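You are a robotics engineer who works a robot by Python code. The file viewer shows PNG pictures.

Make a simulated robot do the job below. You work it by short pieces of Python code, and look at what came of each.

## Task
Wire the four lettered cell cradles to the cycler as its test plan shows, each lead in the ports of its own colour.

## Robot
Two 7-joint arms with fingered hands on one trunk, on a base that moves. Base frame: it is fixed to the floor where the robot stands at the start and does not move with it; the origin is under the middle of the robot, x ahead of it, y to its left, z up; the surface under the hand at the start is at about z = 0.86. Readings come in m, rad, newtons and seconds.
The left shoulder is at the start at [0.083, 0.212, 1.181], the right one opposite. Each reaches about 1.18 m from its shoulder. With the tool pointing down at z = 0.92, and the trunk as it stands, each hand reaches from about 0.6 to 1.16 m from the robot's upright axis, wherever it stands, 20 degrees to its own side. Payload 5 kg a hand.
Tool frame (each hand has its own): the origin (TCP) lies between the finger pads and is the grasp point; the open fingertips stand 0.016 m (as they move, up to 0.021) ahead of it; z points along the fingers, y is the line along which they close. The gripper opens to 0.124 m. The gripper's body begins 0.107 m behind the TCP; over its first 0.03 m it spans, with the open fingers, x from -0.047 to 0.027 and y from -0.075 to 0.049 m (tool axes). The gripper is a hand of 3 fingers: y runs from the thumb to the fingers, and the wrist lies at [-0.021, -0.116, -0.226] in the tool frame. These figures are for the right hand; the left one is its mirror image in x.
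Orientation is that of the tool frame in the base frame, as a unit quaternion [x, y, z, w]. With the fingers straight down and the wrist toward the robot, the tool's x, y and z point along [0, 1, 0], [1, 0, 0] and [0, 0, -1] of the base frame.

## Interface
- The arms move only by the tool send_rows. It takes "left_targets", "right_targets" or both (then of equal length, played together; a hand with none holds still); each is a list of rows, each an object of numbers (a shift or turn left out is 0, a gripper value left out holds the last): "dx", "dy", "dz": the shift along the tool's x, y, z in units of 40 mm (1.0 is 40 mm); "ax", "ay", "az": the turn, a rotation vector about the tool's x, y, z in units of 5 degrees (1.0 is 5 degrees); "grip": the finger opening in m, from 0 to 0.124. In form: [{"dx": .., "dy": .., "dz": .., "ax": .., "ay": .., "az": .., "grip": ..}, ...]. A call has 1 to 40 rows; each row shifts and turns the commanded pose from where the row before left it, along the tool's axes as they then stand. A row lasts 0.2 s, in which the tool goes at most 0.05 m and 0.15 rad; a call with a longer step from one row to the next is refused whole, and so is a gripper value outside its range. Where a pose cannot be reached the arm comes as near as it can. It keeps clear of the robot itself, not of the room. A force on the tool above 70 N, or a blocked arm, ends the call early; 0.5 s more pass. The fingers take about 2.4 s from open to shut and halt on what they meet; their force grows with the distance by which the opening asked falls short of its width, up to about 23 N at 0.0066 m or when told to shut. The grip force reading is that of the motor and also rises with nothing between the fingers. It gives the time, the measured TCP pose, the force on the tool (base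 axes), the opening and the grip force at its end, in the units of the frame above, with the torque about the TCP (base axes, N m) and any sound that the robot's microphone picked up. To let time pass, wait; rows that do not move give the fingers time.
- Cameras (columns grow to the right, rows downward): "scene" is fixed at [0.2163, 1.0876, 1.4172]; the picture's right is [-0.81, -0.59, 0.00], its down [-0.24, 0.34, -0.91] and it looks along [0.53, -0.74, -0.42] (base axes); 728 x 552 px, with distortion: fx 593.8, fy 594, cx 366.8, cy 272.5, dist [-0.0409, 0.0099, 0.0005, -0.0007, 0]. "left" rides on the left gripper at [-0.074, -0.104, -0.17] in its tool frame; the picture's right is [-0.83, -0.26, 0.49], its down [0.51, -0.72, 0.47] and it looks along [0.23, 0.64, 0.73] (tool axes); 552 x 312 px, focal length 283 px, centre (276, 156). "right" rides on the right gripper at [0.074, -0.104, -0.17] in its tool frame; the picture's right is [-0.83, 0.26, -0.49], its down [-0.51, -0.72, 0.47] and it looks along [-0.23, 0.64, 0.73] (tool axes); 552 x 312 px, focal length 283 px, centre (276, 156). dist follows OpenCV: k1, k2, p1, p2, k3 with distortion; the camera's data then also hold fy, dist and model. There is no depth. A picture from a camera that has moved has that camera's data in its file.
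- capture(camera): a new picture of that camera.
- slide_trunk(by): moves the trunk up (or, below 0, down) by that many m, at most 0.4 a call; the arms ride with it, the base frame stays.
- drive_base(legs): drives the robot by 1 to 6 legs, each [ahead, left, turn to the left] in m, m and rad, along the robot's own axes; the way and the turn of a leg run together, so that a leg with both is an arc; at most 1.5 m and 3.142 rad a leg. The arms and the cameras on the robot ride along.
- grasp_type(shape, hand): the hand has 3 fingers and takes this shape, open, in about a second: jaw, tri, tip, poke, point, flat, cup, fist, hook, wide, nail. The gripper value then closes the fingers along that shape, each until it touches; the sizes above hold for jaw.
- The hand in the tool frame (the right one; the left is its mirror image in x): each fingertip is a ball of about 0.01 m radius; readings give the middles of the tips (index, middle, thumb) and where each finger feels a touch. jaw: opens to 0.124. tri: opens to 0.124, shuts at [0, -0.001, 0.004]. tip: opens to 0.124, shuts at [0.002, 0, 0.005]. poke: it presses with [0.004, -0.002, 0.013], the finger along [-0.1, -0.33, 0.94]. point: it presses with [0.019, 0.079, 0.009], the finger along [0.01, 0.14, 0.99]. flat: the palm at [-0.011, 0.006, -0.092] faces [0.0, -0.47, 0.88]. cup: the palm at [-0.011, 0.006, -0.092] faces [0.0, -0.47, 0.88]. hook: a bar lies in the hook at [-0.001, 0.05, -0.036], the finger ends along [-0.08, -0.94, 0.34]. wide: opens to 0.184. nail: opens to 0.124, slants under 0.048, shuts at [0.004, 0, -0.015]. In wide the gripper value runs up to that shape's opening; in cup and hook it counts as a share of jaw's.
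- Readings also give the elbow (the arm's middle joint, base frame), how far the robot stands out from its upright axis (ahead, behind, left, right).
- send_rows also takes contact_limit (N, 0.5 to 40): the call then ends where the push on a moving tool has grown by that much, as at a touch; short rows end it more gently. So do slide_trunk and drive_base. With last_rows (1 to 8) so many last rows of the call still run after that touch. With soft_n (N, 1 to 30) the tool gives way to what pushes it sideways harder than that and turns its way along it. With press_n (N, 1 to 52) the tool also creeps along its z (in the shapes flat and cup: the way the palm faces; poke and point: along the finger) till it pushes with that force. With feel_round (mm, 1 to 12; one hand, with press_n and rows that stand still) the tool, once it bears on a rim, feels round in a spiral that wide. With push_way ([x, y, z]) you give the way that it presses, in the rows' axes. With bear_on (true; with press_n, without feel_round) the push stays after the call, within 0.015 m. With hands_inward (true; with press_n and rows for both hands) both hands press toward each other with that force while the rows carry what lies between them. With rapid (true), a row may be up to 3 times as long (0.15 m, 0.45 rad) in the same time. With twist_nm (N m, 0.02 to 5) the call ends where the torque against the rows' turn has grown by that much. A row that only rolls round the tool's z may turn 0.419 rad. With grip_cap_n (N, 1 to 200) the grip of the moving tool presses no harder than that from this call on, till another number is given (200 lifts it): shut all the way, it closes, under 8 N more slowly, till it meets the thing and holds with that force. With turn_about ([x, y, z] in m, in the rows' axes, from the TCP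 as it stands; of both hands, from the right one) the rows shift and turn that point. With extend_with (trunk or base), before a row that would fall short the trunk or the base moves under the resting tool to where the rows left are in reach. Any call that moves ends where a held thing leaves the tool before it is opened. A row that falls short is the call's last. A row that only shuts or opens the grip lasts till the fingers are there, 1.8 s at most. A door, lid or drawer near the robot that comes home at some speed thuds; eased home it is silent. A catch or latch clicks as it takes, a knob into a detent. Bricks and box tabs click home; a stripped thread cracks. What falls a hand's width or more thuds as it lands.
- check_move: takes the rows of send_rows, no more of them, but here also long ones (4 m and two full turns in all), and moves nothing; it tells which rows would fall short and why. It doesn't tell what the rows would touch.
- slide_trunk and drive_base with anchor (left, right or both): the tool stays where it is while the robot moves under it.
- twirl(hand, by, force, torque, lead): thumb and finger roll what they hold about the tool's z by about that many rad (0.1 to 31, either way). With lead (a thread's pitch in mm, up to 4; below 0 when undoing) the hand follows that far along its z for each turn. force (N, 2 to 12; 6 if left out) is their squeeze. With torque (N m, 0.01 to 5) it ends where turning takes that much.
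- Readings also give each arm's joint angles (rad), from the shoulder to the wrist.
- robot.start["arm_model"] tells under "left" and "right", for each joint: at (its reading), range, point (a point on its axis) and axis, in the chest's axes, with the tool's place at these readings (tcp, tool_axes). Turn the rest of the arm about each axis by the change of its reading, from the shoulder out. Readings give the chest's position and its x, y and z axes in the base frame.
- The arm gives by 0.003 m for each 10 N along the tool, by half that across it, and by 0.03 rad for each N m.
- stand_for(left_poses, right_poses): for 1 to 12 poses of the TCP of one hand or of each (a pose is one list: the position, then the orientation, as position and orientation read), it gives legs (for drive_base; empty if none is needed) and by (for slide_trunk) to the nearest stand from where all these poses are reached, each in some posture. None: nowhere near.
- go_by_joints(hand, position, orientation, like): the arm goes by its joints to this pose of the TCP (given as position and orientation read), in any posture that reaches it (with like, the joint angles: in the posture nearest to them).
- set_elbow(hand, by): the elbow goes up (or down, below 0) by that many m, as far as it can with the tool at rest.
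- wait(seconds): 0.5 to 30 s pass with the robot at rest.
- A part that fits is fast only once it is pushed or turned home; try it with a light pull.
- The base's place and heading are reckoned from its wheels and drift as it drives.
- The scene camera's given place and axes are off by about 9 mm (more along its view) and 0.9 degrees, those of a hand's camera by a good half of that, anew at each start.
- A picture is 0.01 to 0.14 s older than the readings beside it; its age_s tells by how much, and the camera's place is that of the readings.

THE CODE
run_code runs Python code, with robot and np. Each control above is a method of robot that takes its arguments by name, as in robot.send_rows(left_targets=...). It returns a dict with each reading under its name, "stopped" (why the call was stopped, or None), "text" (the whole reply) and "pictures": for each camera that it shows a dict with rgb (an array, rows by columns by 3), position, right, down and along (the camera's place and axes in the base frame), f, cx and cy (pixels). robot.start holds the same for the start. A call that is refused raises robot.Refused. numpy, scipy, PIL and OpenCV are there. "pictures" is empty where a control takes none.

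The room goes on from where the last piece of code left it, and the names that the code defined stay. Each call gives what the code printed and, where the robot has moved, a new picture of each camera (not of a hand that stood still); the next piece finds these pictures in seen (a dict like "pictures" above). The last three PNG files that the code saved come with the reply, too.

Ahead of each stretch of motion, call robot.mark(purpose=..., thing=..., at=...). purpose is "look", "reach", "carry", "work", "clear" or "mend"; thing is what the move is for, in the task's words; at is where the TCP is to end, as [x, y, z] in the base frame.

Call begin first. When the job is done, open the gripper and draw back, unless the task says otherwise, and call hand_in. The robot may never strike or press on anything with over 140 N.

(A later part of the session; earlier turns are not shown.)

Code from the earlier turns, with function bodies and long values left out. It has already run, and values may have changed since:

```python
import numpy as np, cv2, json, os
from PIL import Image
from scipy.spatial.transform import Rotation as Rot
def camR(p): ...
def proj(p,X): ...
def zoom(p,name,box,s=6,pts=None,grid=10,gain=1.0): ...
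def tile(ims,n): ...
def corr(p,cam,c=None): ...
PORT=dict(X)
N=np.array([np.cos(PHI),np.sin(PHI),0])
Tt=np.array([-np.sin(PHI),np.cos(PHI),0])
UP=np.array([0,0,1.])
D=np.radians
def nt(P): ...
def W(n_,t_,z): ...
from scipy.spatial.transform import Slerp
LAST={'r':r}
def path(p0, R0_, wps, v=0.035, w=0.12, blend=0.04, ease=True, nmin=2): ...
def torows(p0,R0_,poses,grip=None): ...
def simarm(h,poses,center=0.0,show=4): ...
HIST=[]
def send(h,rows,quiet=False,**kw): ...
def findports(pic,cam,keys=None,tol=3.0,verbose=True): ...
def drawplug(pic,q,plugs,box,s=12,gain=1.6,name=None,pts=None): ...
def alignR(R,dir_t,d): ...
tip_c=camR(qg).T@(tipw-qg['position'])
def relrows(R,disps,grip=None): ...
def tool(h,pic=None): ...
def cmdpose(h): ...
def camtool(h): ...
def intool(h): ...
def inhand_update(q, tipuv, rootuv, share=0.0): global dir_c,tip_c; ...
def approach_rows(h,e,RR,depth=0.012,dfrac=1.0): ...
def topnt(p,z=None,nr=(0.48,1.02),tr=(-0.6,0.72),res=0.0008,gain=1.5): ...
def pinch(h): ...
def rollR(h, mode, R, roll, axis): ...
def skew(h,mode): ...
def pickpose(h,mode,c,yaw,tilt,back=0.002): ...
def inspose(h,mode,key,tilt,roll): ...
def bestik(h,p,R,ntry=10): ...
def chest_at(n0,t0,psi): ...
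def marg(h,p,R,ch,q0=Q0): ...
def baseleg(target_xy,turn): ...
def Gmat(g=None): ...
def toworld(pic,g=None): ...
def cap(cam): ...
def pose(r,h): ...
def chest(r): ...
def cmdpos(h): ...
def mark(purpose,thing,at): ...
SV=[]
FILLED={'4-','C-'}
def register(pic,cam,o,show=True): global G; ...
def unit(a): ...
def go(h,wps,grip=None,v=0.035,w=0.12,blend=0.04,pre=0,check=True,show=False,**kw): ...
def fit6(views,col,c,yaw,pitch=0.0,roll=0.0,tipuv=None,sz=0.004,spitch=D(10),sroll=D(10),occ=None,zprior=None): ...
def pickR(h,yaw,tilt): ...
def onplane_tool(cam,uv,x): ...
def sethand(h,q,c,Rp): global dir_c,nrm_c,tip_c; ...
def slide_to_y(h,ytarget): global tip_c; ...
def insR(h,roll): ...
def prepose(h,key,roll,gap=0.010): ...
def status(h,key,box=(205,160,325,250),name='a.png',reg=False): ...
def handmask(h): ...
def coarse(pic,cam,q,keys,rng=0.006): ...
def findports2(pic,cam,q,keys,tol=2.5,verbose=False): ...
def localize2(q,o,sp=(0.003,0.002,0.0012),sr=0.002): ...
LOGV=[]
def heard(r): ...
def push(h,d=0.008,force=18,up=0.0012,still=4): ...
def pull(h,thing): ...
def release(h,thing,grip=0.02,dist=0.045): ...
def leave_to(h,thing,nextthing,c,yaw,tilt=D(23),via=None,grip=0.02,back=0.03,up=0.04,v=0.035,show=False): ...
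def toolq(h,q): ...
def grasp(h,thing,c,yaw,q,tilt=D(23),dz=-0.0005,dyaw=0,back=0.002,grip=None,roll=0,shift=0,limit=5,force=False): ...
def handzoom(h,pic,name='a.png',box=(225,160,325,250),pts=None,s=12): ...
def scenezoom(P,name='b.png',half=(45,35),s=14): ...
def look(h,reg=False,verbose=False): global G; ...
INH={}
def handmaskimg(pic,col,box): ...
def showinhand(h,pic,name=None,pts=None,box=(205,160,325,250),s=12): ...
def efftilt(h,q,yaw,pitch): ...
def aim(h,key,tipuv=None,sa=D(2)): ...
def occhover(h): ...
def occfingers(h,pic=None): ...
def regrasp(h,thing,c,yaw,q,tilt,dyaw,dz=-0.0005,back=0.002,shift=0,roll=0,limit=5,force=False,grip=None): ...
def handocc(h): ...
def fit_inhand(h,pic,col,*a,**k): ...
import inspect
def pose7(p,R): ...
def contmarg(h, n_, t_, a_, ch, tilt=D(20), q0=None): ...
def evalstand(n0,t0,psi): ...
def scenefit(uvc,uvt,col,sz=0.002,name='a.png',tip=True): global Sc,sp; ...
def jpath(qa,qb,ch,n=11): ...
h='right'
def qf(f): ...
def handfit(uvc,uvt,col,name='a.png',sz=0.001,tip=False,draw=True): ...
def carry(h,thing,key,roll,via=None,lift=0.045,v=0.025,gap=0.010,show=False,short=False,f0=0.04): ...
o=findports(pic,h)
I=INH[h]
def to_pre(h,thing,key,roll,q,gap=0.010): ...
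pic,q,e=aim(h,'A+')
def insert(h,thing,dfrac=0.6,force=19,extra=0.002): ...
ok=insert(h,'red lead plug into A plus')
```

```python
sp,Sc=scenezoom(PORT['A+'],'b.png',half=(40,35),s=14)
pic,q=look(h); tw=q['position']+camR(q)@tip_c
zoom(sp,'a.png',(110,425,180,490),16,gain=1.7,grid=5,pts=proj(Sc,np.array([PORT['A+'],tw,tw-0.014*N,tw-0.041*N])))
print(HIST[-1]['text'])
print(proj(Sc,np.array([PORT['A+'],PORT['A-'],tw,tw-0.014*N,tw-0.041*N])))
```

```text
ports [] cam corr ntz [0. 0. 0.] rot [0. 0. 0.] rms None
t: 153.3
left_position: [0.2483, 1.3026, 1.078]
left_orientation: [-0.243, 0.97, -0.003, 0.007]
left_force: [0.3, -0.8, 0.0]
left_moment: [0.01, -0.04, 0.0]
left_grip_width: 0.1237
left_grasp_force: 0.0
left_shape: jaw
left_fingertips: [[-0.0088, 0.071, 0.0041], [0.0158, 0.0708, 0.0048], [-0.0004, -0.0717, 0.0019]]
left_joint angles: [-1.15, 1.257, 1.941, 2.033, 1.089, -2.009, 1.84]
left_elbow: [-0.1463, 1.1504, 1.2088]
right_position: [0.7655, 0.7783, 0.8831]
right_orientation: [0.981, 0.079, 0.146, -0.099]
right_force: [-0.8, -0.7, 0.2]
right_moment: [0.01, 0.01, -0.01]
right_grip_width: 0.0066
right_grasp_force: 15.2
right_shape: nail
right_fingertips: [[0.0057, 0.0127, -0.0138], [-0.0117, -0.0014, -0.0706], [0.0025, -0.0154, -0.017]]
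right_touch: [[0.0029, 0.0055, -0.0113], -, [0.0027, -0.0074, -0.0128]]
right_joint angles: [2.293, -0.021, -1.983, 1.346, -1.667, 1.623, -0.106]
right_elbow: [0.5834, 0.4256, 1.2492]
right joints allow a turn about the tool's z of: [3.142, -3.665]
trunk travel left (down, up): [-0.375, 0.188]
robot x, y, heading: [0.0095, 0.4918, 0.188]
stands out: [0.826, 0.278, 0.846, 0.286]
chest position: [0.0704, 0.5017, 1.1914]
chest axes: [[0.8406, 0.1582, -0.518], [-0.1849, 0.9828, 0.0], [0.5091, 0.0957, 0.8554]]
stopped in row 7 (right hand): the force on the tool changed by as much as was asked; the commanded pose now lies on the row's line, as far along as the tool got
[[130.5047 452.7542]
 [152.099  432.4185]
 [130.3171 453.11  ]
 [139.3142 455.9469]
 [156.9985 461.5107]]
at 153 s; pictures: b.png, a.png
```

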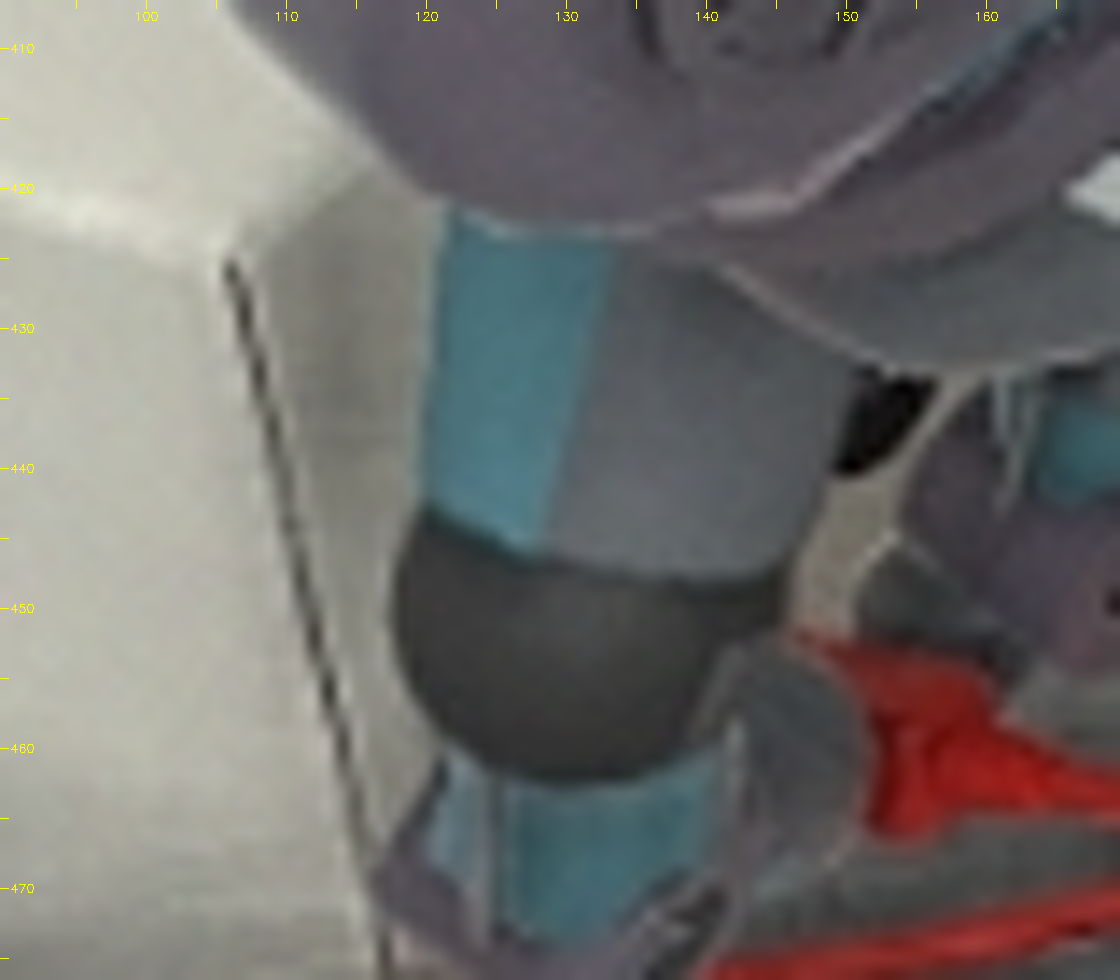

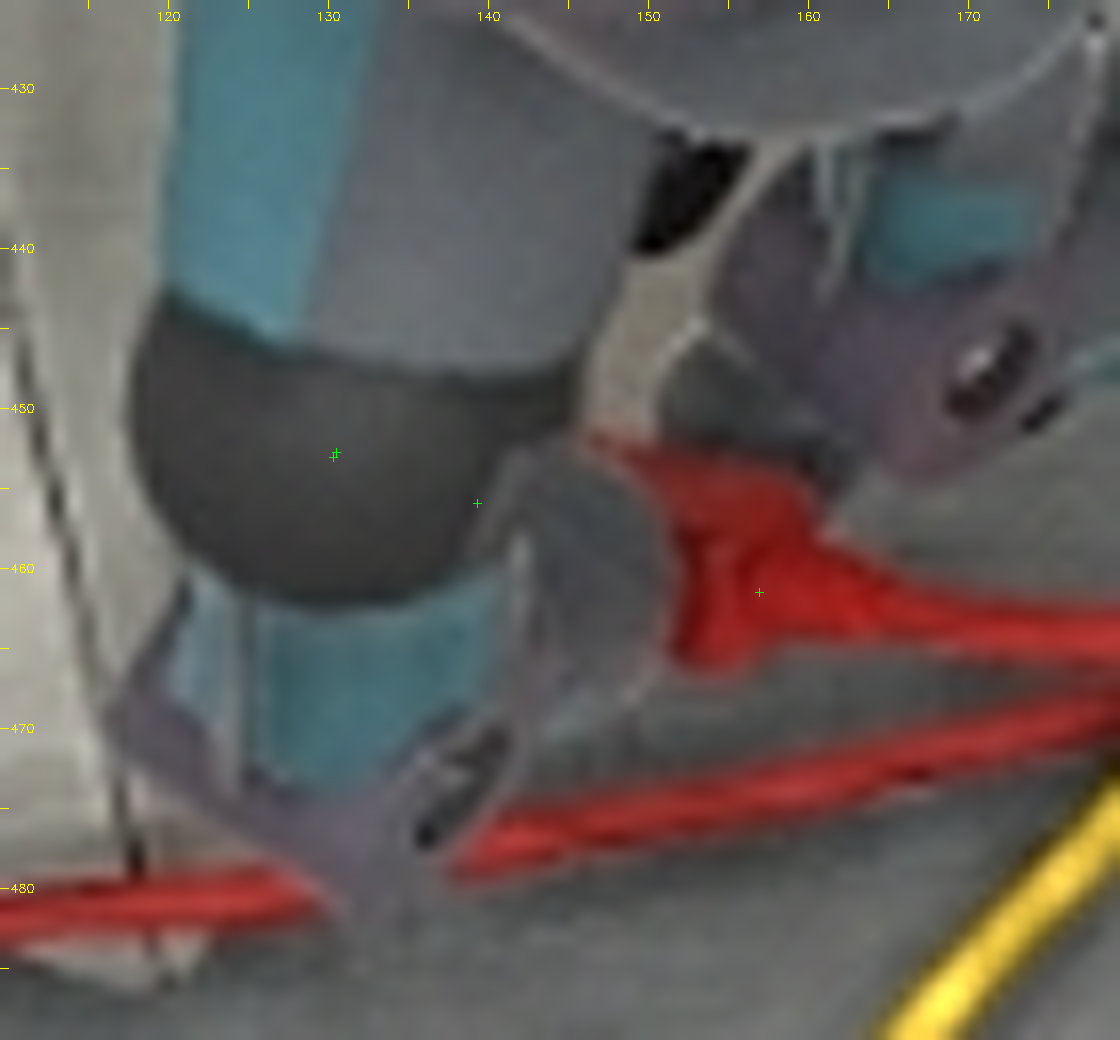

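```python
def retry(h,thing,dray,force=19,extra=0.002,lat=0*UP):
    key=LAST['aim'][0]; pic,q=look(h); ray=PORT[key]-q['position']; ray-=N*(ray@N); ray/=np.linalg.norm(ray)
    pp,RR=tool(h); dv=dray*ray+lat; print('shift ntz mm',(nt(dv)*1000).round(1))
    mark('work',thing,pp+dv+0.014*N)
    r=send(h,relrows(RR,[dv/2-0.0012*N,dv/2]+[0.002*N]*5+[0*UP]),contact_limit=4,quiet=True)
    p2,_=tool(h); dep=(p2-pp)@N*1000
    print('slide in:',r['stopped'] and 'stopped','moved',(nt(p2-pp)*1000).round(1),'F',nt(r[h+'_force']).round(1))
    handzoom(h,cap(h),'b.png',box=(205,160,325,250),s=8)
    if dep<3: print('not in'); return False
    r=push(h,d=max(0.0135-dep/1000,0.002)+extra,force=force,up=0.0006,still=3)
    if not heard(r): return False
    r=pull(h,thing); FILLED.add(key); return True
ok=retry(h,'red lead plug into A plus',0.0023); print(ok)
_=status(h,'A+')
```

```text
ports [] cam corr ntz [0. 0. 0.] rot [0. 0. 0.] rms None
shift ntz mm [ 0.  -0.8 -2.2]
slide in: stopped moved [-0.3 -0.5 -2.8] F [-0.7 -0.1  0. ]
not in
False
ports [] cam corr ntz [0. 0. 0.] rot [0. 0. 0.] rms None
tip-port mm [-0.4 -0.1 -3.1] dir [ 1.     0.007 -0.001]
at 155 s; pictures: scene, right, b.png, a.png
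```

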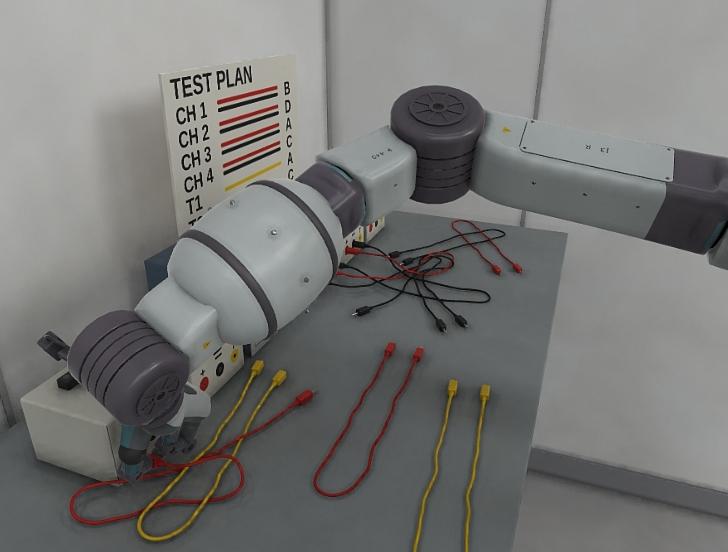

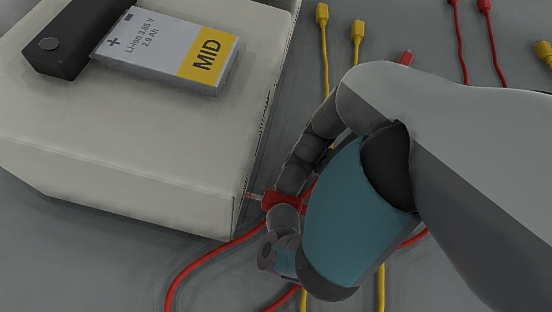

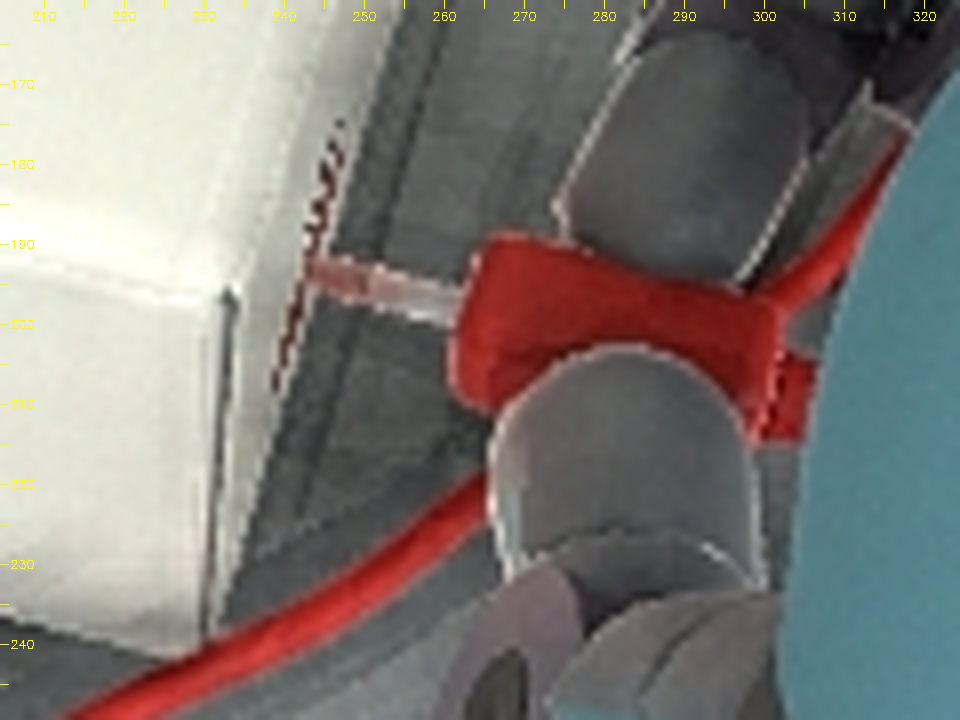

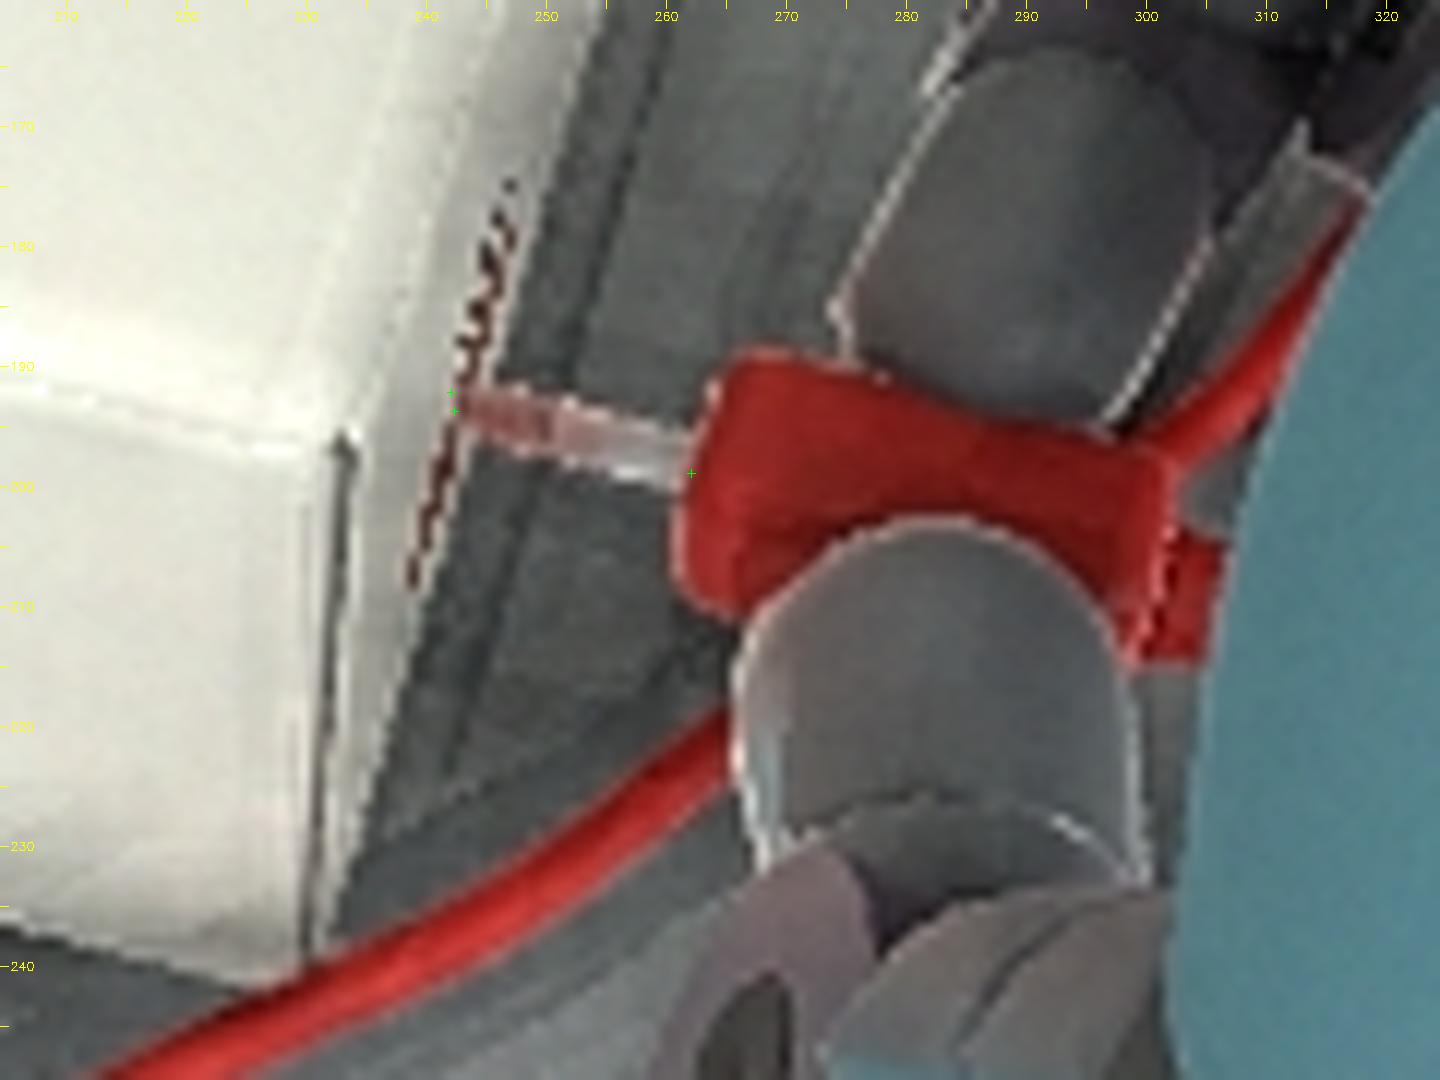

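```python
ims=[]
I=INH[h]
for rr in HIST[-4:]:
    print(rr['t'],list(rr['pictures']))
    s_=rr['pictures']['scene']; S_=corr(s_,'scene'); hp=toworld(rr['pictures'][h]); hq=corr(hp,h)
    pp,RR=toolq(h,hq); cc=pp+RR@I['x'][:3]; Rp=RR@I['R']; u,v=proj(S_,cc)[0]
    ims.append(drawplug(s_,S_,[(cc,Rp)],(u-25,v-20,u+25,v+20),15,gain=1.8))
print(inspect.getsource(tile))
hh=min(i.shape[0] for i in ims); ww=min(i.shape[1] for i in ims); ims=[i[:hh,:ww] for i in ims]
Image.fromarray(np.vstack([np.hstack(ims[:2]),np.hstack(ims[2:])])).save('a.png')
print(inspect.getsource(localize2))
```

```text
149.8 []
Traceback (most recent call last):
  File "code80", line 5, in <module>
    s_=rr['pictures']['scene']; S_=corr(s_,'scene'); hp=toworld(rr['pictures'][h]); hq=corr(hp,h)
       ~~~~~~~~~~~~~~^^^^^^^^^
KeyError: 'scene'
at 155 s; pictures: none, as the robot has not moved
```

```python
s_=cap('scene'); S_=corr(s_,'scene'); hp=cap(h); hq=corr(hp,h)
pp,RR=toolq(h,hq); cc=pp+RR@I['x'][:3]; Rp=RR@I['R']; u,v=proj(S_,cc)[0]
tips=np.array(LAST['r']['right_fingertips'])@RR.T+pp
drawplug(s_,S_,[(cc,Rp)],(u-40,v-30,u+35,v+30),16,gain=1.8,name='a.png',pts=proj(S_,np.vstack([tips,PORT['A-']])))
for hh_,pc,o in LOGV[-8:]: print(nt(pc['position']).round(4),list(o))
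hh_,pc,o=[x for x in LOGV if 'A+' in x[2]][-1]
q5,_=localize2(corr(toworld(pc),h),o)
zoom(pc,'b.png',(150,120,230,210),14,gain=1.5,grid=5,pts=proj(q5,np.array([PORT['A+'],PORT['A-']])))
```

```text
[0.7642 0.0779 1.0811] ['T2', '1-', '2+', '2-', '3+', 'D+', 'D-', 'DT']
[0.9163 0.6215 1.1058] ['A+', 'A-', 'AT', 'B+', 'B-']
[0.9612 0.6151 1.0818] ['A-', 'AT', 'B+', 'B-']
[0.9736 0.6158 1.0816] []
[0.9736 0.6158 1.0816] []
[0.9736 0.6158 1.0816] []
[0.9736 0.6158 1.0816] []
[0.9732 0.6155 1.0787] []
at 155 s; pictures: a.png, b.png
```

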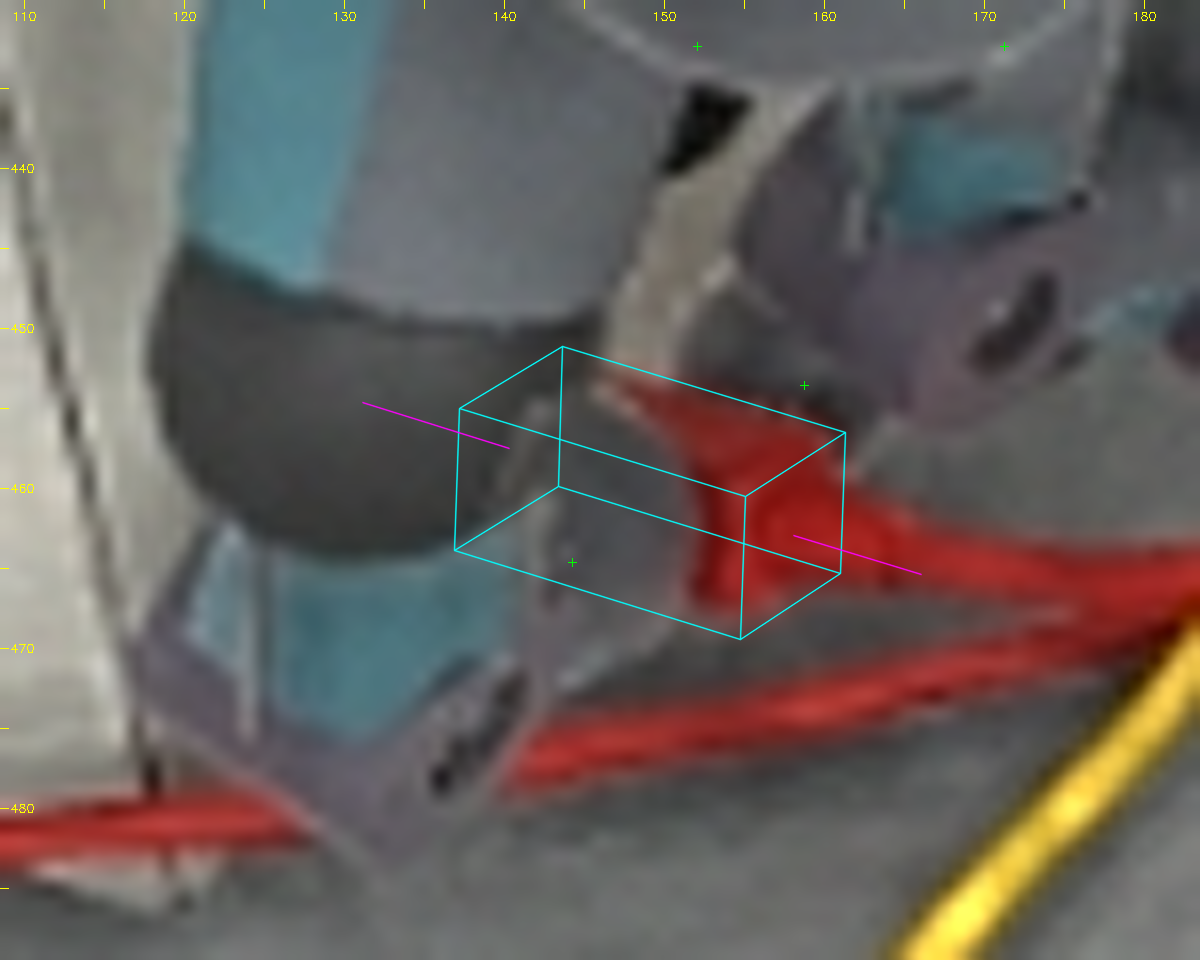

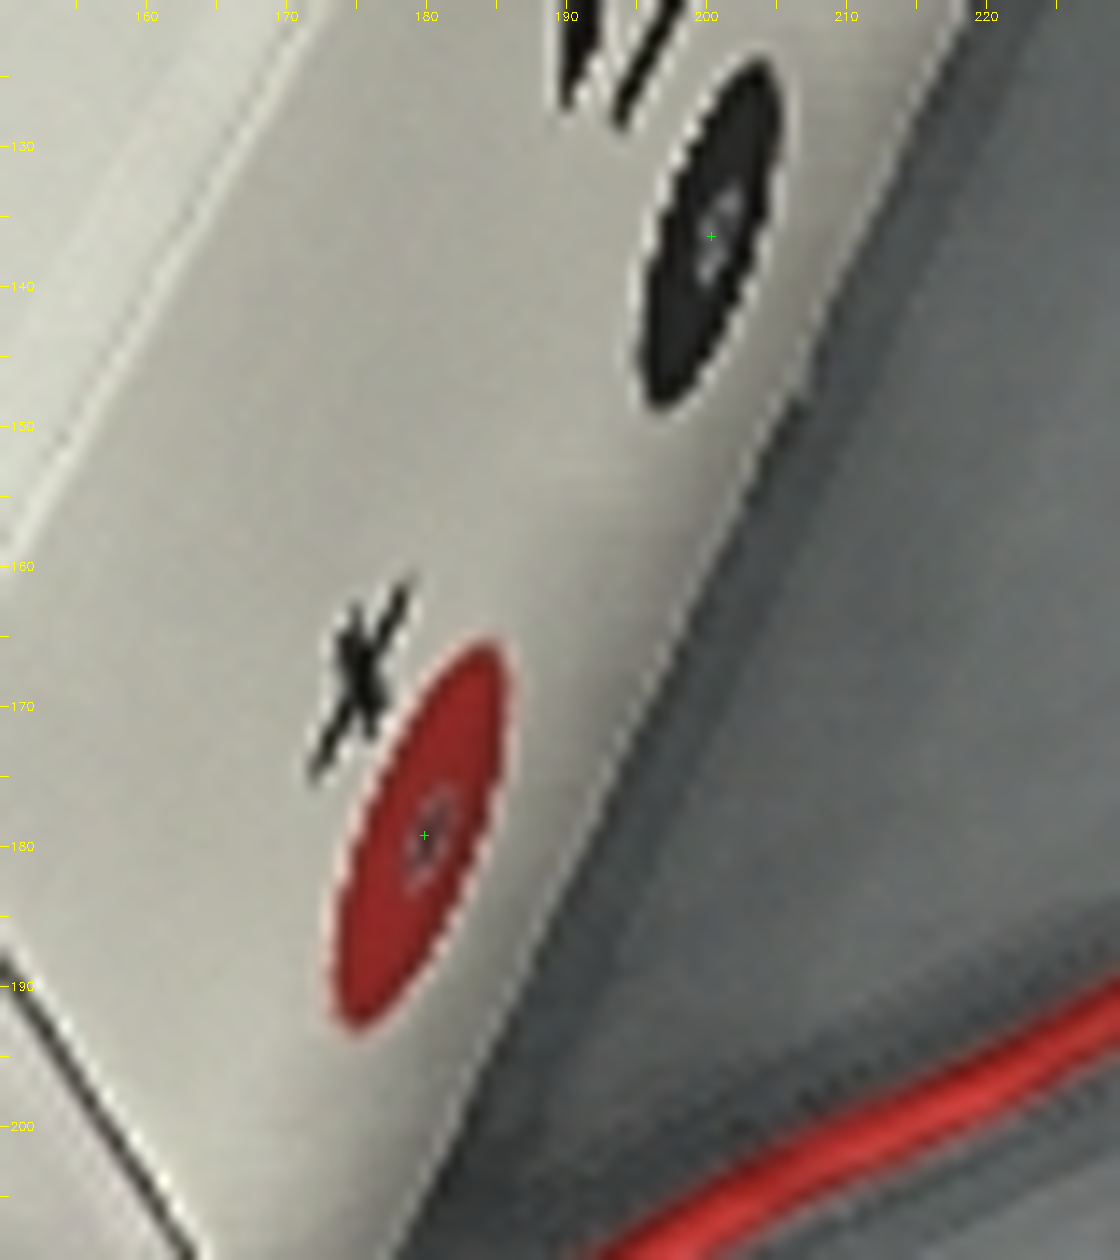

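```python
def feel(h,thing,dv=None,width=5,force=8):
    pp,RR=tool(h); mark('work',thing,pp+0.014*N)
    if dv is not None: send(h,relrows(RR,[dv/2-0.0008*N,dv/2]),quiet=True)
    r=send(h,[{}]*3,press_n=force,feel_round=width,push_way=[float(v) for v in RR.T@N],quiet=True)
    p2,_=tool(h)
    print('feel: moved',(nt(p2-pp)*1000).round(1),'F',nt(r[h+'_force']).round(1),r['stopped'],heard(r),'t',r['t']); print(r['text'].split('chest axes')[1].split('\n',1)[1:])
    return r
r=feel(h,'red lead plug into A plus',dv=0.0017*UP+0.0002*Tt)
_=status(h,'A+')
```

```text
feel: moved [ 7.2 -1.1  3.3] F [-4.6 -1.3 -0.2] stopped in row 3 (right hand): it sank and bears again, or is held from two sides; the commanded pose is now the measured one [] t 168.0
['stopped in row 3 (right hand): it sank and bears again, or is held from two sides; the commanded pose is now the measured one']
ports [] cam corr ntz [0. 0. 0.] rot [0. 0. 0.] rms None
tip-port mm [ 6.8 -1.5  0.5] dir [ 1.    -0.003  0.007]
at 168 s; pictures: scene, right, a.png
```

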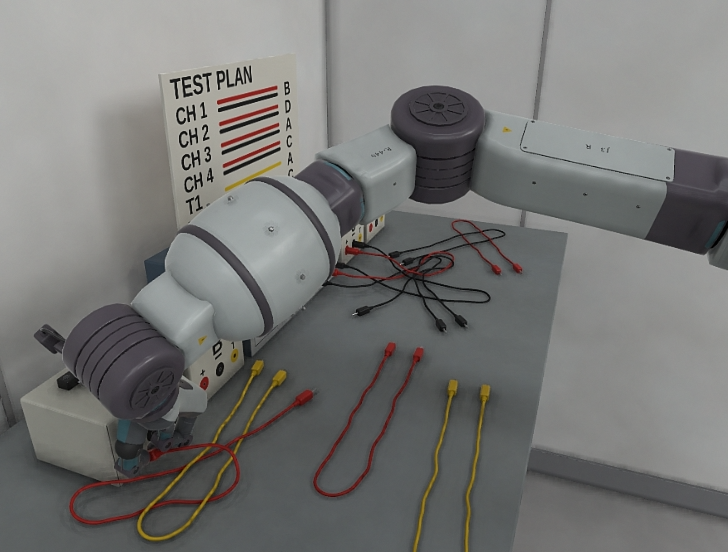

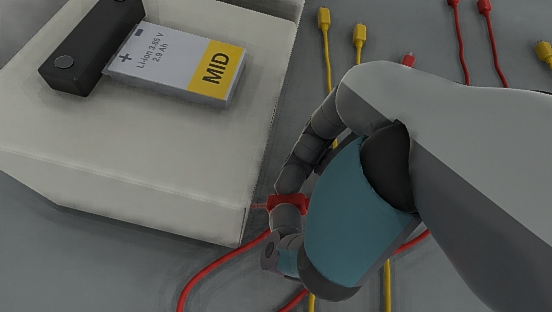

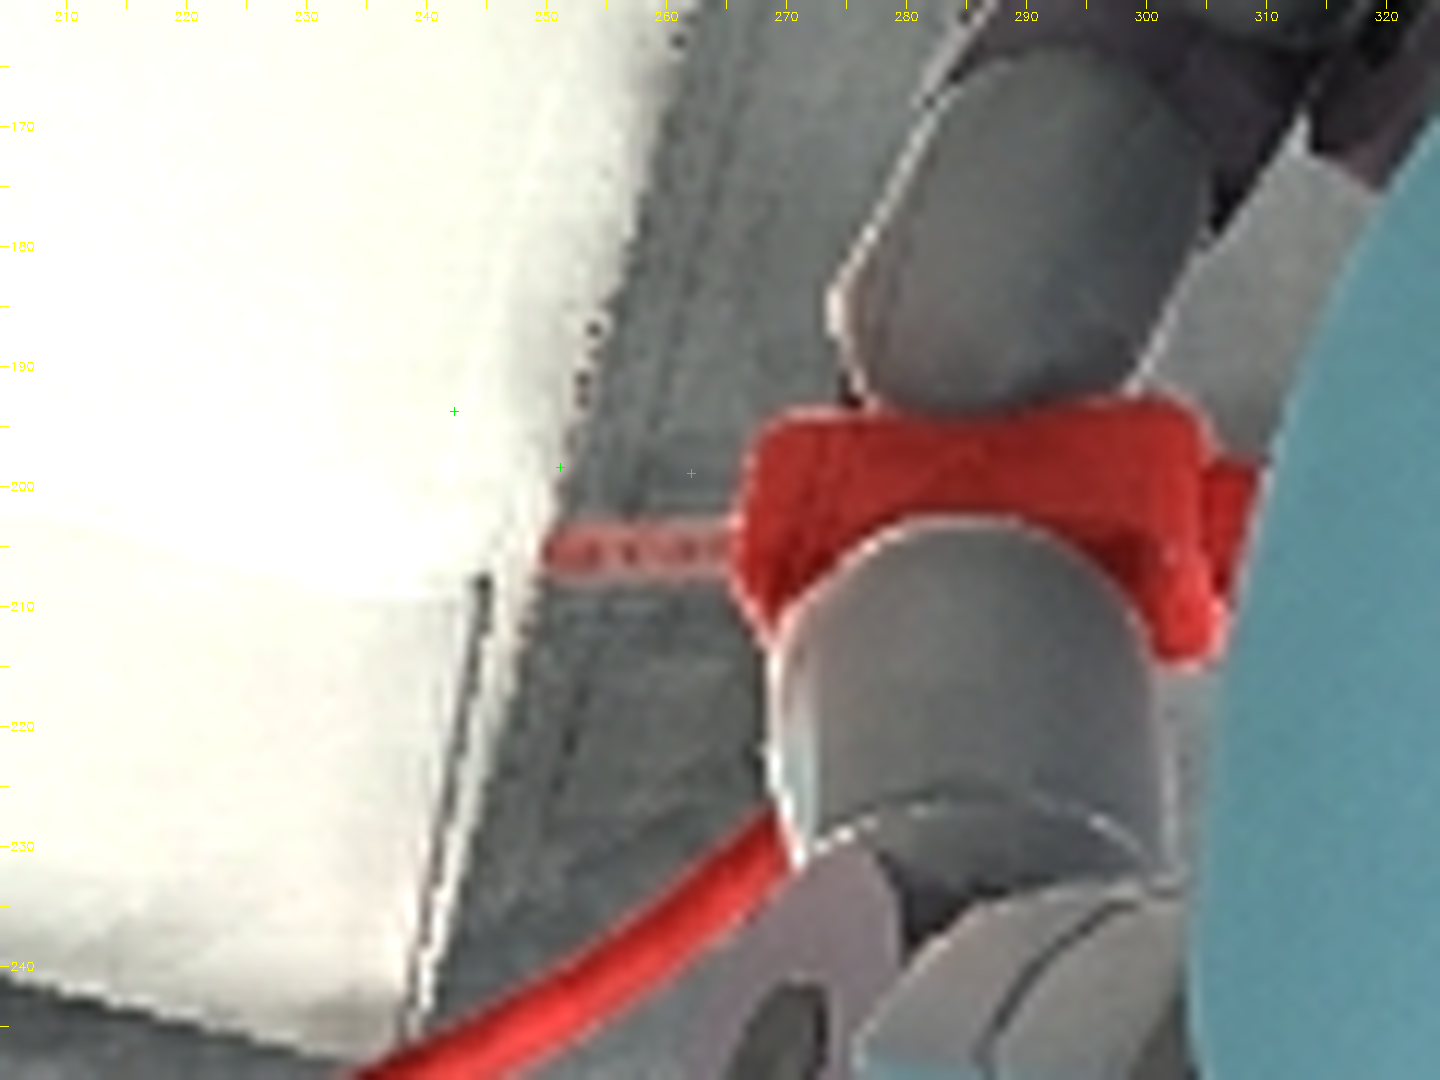

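```python
p0,R0_=cmdpose(h)
mark('mend','red lead plug for A plus, tipped in the pinch',p0-0.025*N+0.005*UP)
r=go(h,[(p0-0.025*N+0.005*UP,R0_)],v=0.012)
pic,q=look(h)
x=fit_inhand(h,pic,'r',D(50),sa=D(20),b0=-0.11,sb=0.03); showinhand(h,pic,'a.png')
s_=cap('scene'); S_=corr(s_,'scene'); I=INH[h]
pp,RR=toolq(h,q); cc=pp+RR@I['x'][:3]; Rp=RR@I['R']; u,v=proj(S_,cc)[0]
_=drawplug(s_,S_,[(cc,Rp)],(u-40,v-30,u+35,v+30),16,gain=1.8,name='b.png')
```

```text
t 169.3 stop: None | ntz [0.9325 0.5455 0.8901] F ntz [0.3 0.1 0.1] M [0.02, 0.01, 0.01] w 0.0065 gf 10.0
   q [2.304, 0.002, -1.967, 1.414, -1.669, 1.641, -0.051] elbow [0.68 0.24 1.25] tips [[0.007, 0.0121, -0.0134], [-0.0117, -0.0014, -0.0706], [0.0022, -0.0154, -0.0168]]
   > right_touch: [[0.0062, 0.0057, -0.0141], -, [0.0038, -0.0072, -0.016]]
   > right joints allow a turn about the tool's z of: [3.316, -3.665]
ports ['A+', 'A-', 'AT', 'B+', 'B-'] cam corr ntz [-0.4  0.5  0.7] rot [ 0.  -0.  -0.1] rms 0.21
in hand: centre [  4.2  -2.8 -13.4] tip [24.3 -5.8  5.4] tilt/skew/roll [43.3 -6.2 -4.1] tip px [247.1 204.1] cost 5.2
at 169 s; pictures: scene, right, a.png, b.png
```

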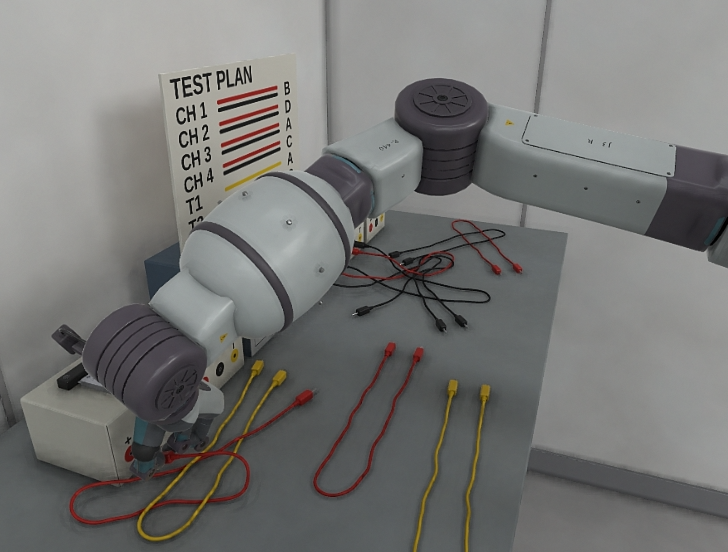

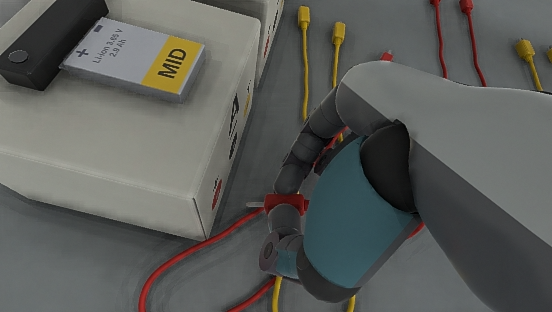

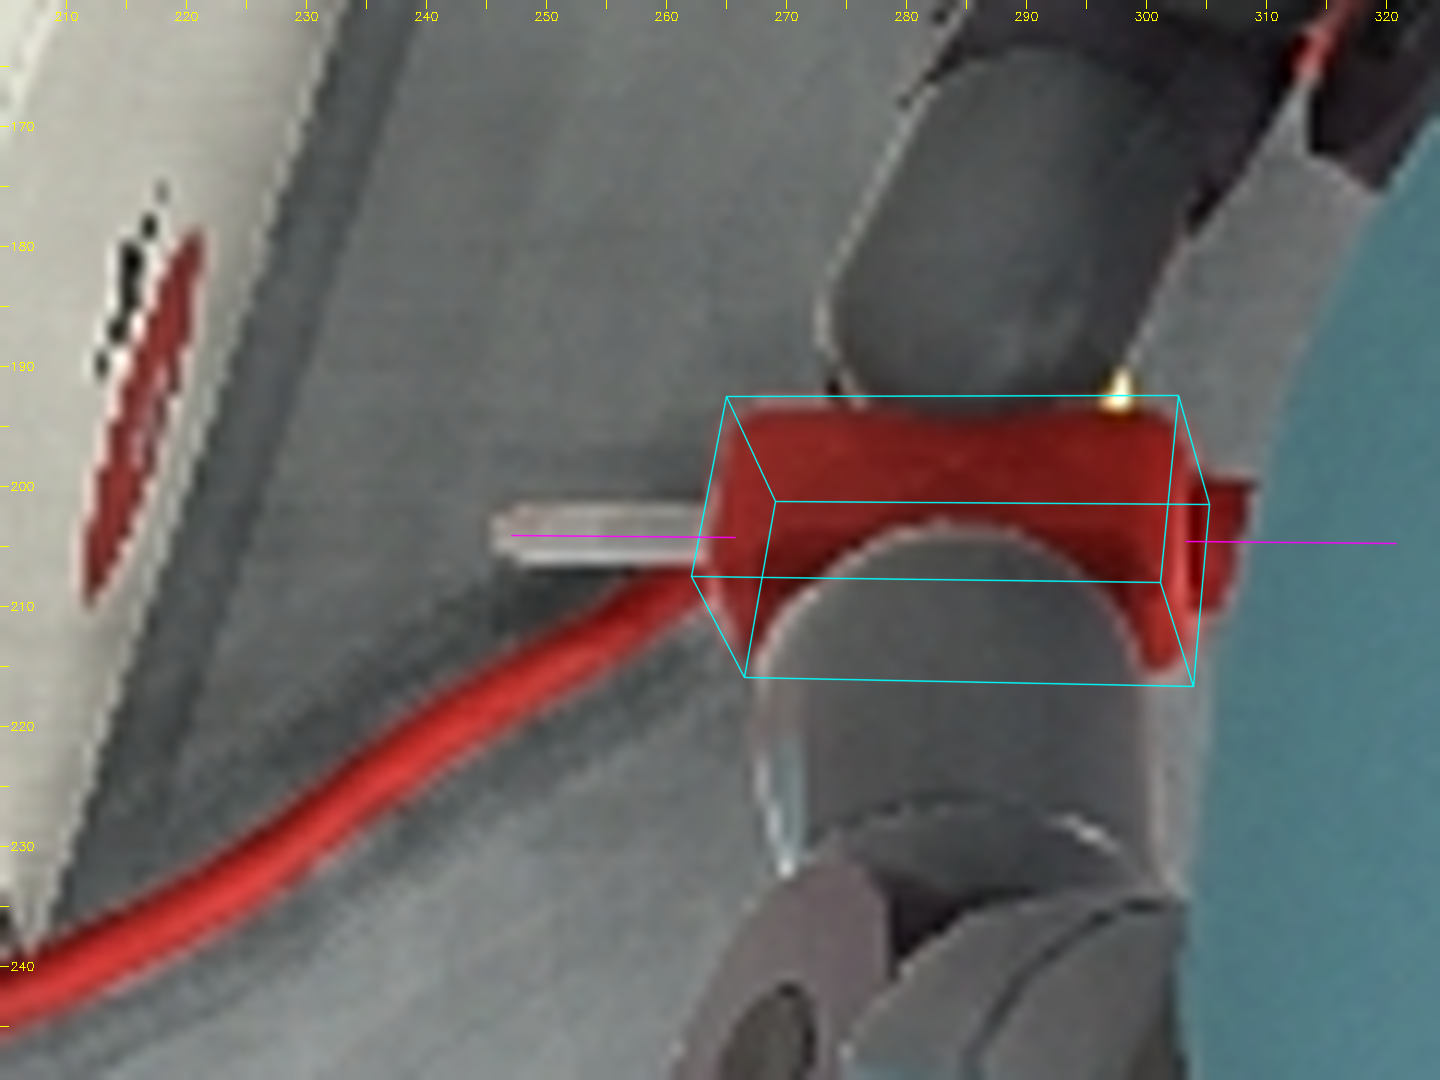

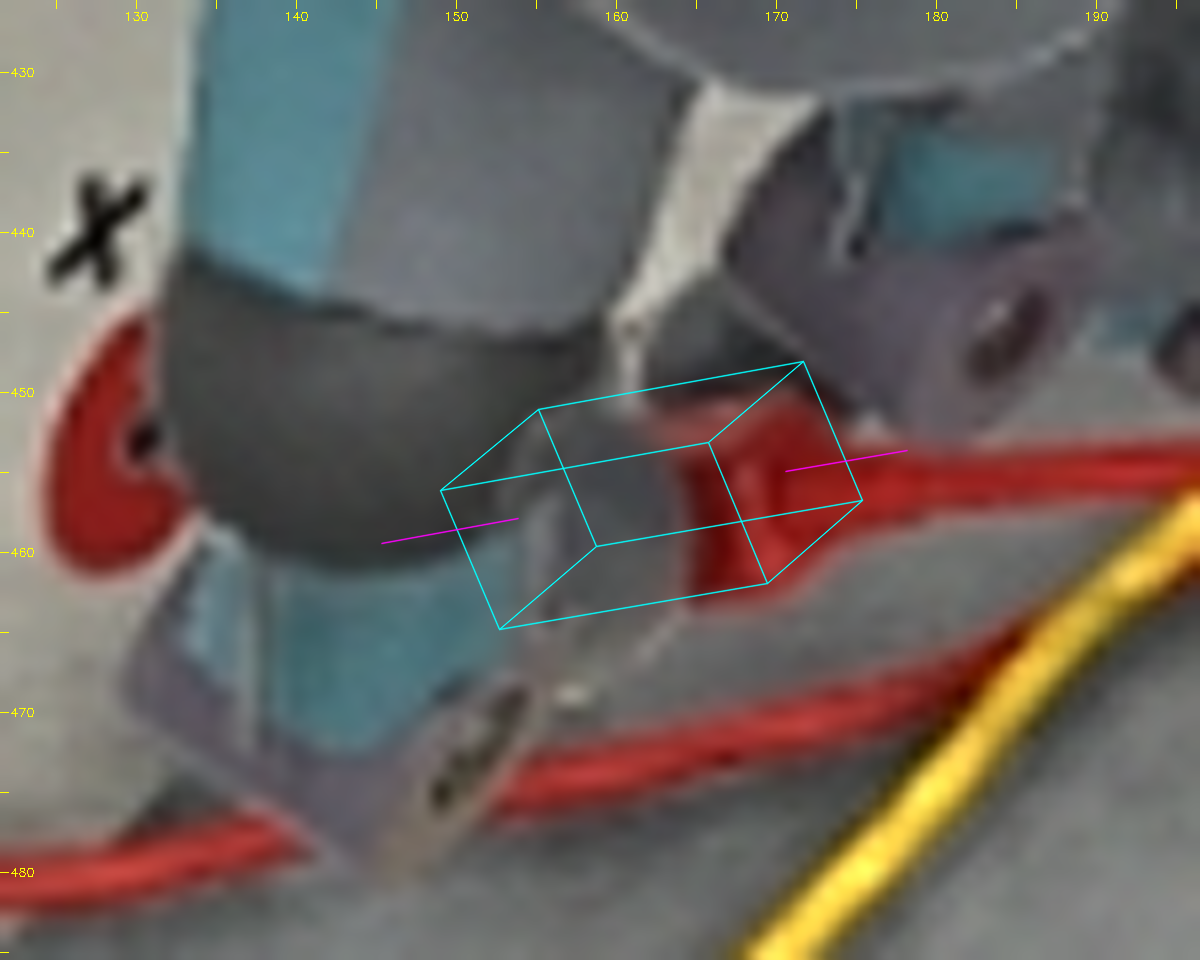

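```python
def tipskew(h,a):
    F=np.array(LAST['r'][h+'_fingertips']); s=F[0]-F[2]
    return float(np.arctan(-(s[0]*np.cos(a)+s[2]*np.sin(a))/s[1]))
print(np.degrees(tipskew(h,D(37))))
for b0,sb in ((-0.11,0.1),(tipskew(h,D(37)),0.03)):
    x=fit_inhand(h,pic,'r',D(38),sa=D(20),b0=b0,sb=sb,tipuv=np.array([245.4,204.1]),start=INH[h]['x'])
showinhand(h,pic,'a.png'); I=INH[h]
pp,RR=toolq(h,q); cc=pp+RR@I['x'][:3]; Rp=RR@I['R']; u,v=proj(S_,cc)[0]
_=drawplug(s_,S_,[(cc,Rp)],(u-40,v-30,u+35,v+30),16,gain=1.8,name='b.png',pts=proj(S_,np.array([PORT['A+']])))
# earlier insertions: finger-line skew against what was fitted
for rr in HIST:
    if rr['right_grasp_force']>9 and rr['right_shape']=='nail':
        F=np.array(rr['right_fingertips']); s=F[0]-F[2]; a=D(20)
        print(rr['t'],np.degrees(np.arctan(-(s[0]*np.cos(a)+s[2]*np.sin(a))/s[1])).round(1),((F[0]+F[2])/2*1000).round(1),rr['right_grasp_force'],nt(np.array(rr['right_position'])).round(3),nt(np.array(rr['right_force'])).round(1))
```

```text
-12.068388961016488
in hand: centre [  4.3  -2.8 -13.3] tip [25.9 -7.6  3.4] tilt/skew/roll [37.6 -9.8 -2.9] tip px [245.5 204.1] cost 5.9
in hand: centre [  4.2  -2.8 -13.3] tip [26.1 -8.   2.8] tilt/skew/roll [ 36.4 -10.7  -3. ] tip px [245.4 204.2] cost 5.7
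39.2 -7.9 [  5.4  -1.7 -16. ] 14.9 [ 0.93  -0.123  0.854] [0.1 0.7 4.4]
41.3 -9.0 [  4.8  -1.6 -15.4] 10.2 [ 0.94  -0.088  0.886] [-0.2  0.6 -0.3]
43.5 -9.0 [  4.8  -1.6 -15.4] 16.3 [ 0.957 -0.088  0.882] [-0.  -0.7  1.2]
45.2 -8.6 [  4.7  -1.5 -15. ] 22.5 [ 0.968 -0.087  0.883] [-14.   -1.2  -0.9]
46.5 -4.5 [  5.6  -2.  -14.7] 23.2 [ 0.963 -0.088  0.883] [ 5.2 -0.6  1.2]
77.2 -7.0 [  5.2  -3.  -16. ] 14.2 [ 0.764 -0.027  0.856] [-3.7 -2.   5.1]
81.9 -9.3 [  4.4  -2.1 -15.6] 23.2 [ 0.933 -0.187  0.884] [-0.6  0.3 -0.2]
84.2 -8.5 [  4.6  -2.1 -15.6] 23.1 [ 0.951 -0.186  0.884] [ 0.9 -1.   0.9]
86.0 -13.5 [  3.3  -1.4 -15.4] 22.7 [ 0.964 -0.188  0.887] [-14.8   0.9  -2.2]
87.2 -8.8 [  4.4  -1.3 -14.9] 23.6 [ 0.959 -0.185  0.886] [ 6.3 -0.2 -1.4]
95.3 -5.8 [  4.2  -1.4 -16. ] 14.9 [ 0.814 -0.027  0.859] [0.2 0.1 0.1]
99.2 -5.8 [  4.2  -1.4 -16. ] 23.3 [ 0.936 -0.067  0.885] [ 0.3 -0.4 -0.2]
101.7 -5.8 [  4.2  -1.4 -16. ] 22.7 [ 0.952 -0.064  0.883] [ 0.5 -1.8  1. ]
103.4 -9.3 [  3.3  -1.  -15.7] 23.3 [ 0.963 -0.063  0.886] [-8.9 -0.3  0.5]
104.7 -5.3 [  4.5  -0.7 -16.2] 22.6 [ 0.961 -0.063  0.885] [ 3.7 -0.4  0.8]
119.1 -5.2 [  4.6  -2.  -15.7] 10.2 [ 0.936 -0.009  0.882] [-0.2 -1.  -0.3]
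121.7 -5.2 [  4.6  -2.  -15.7] 17.0 [ 0.951 -0.011  0.884] [0.2 0.3 0.5]
123.3 -4.7 [  4.5  -1.7 -15. ] 23.2 [ 0.961 -0.011  0.884] [-15.4   0.7   0.2]
124.8 -7.7 [  3.8  -2.3 -15.5] 23.5 [ 0.967 -0.011  0.883] [-14.4   3.3   0.6]
126.1 0.2 [  5.8  -1.8 -14.9] 23.1 [ 0.963 -0.01   0.882] [ 4.7  0.8 -0.3]
149.8 -7.3 [  4.6  -1.7 -15.7] 9.9 [0.899 0.54  0.906] [-0.1 -0.4 -0.7]
151.5 -7.4 [  4.6  -1.9 -15.8] 10.5 [0.939 0.535 0.882] [ 1.2 -0.5  0. ]
153.3 -8.3 [  4.1  -1.4 -15.4] 15.2 [0.951 0.537 0.883] [-1.  -0.5  0.2]
154.7 -7.9 [  4.   -1.7 -15.2] 15.2 [0.95  0.535 0.88 ] [-0.7 -0.1  0. ]
155.3 -10.8 [  4.9  -1.2 -15.3] 10.4 [0.95  0.536 0.88 ] [-0.1 -0.2 -0.8]
168.0 -10.7 [  4.4  -1.8 -15.2] 23.1 [0.956 0.534 0.884] [-4.6 -1.3 -0.2]
169.3 -11.7 [  4.6  -1.7 -15.1] 10.0 [0.932 0.534 0.891] [0.3 0.1 0.1]
at 169 s; pictures: a.png, b.png
```

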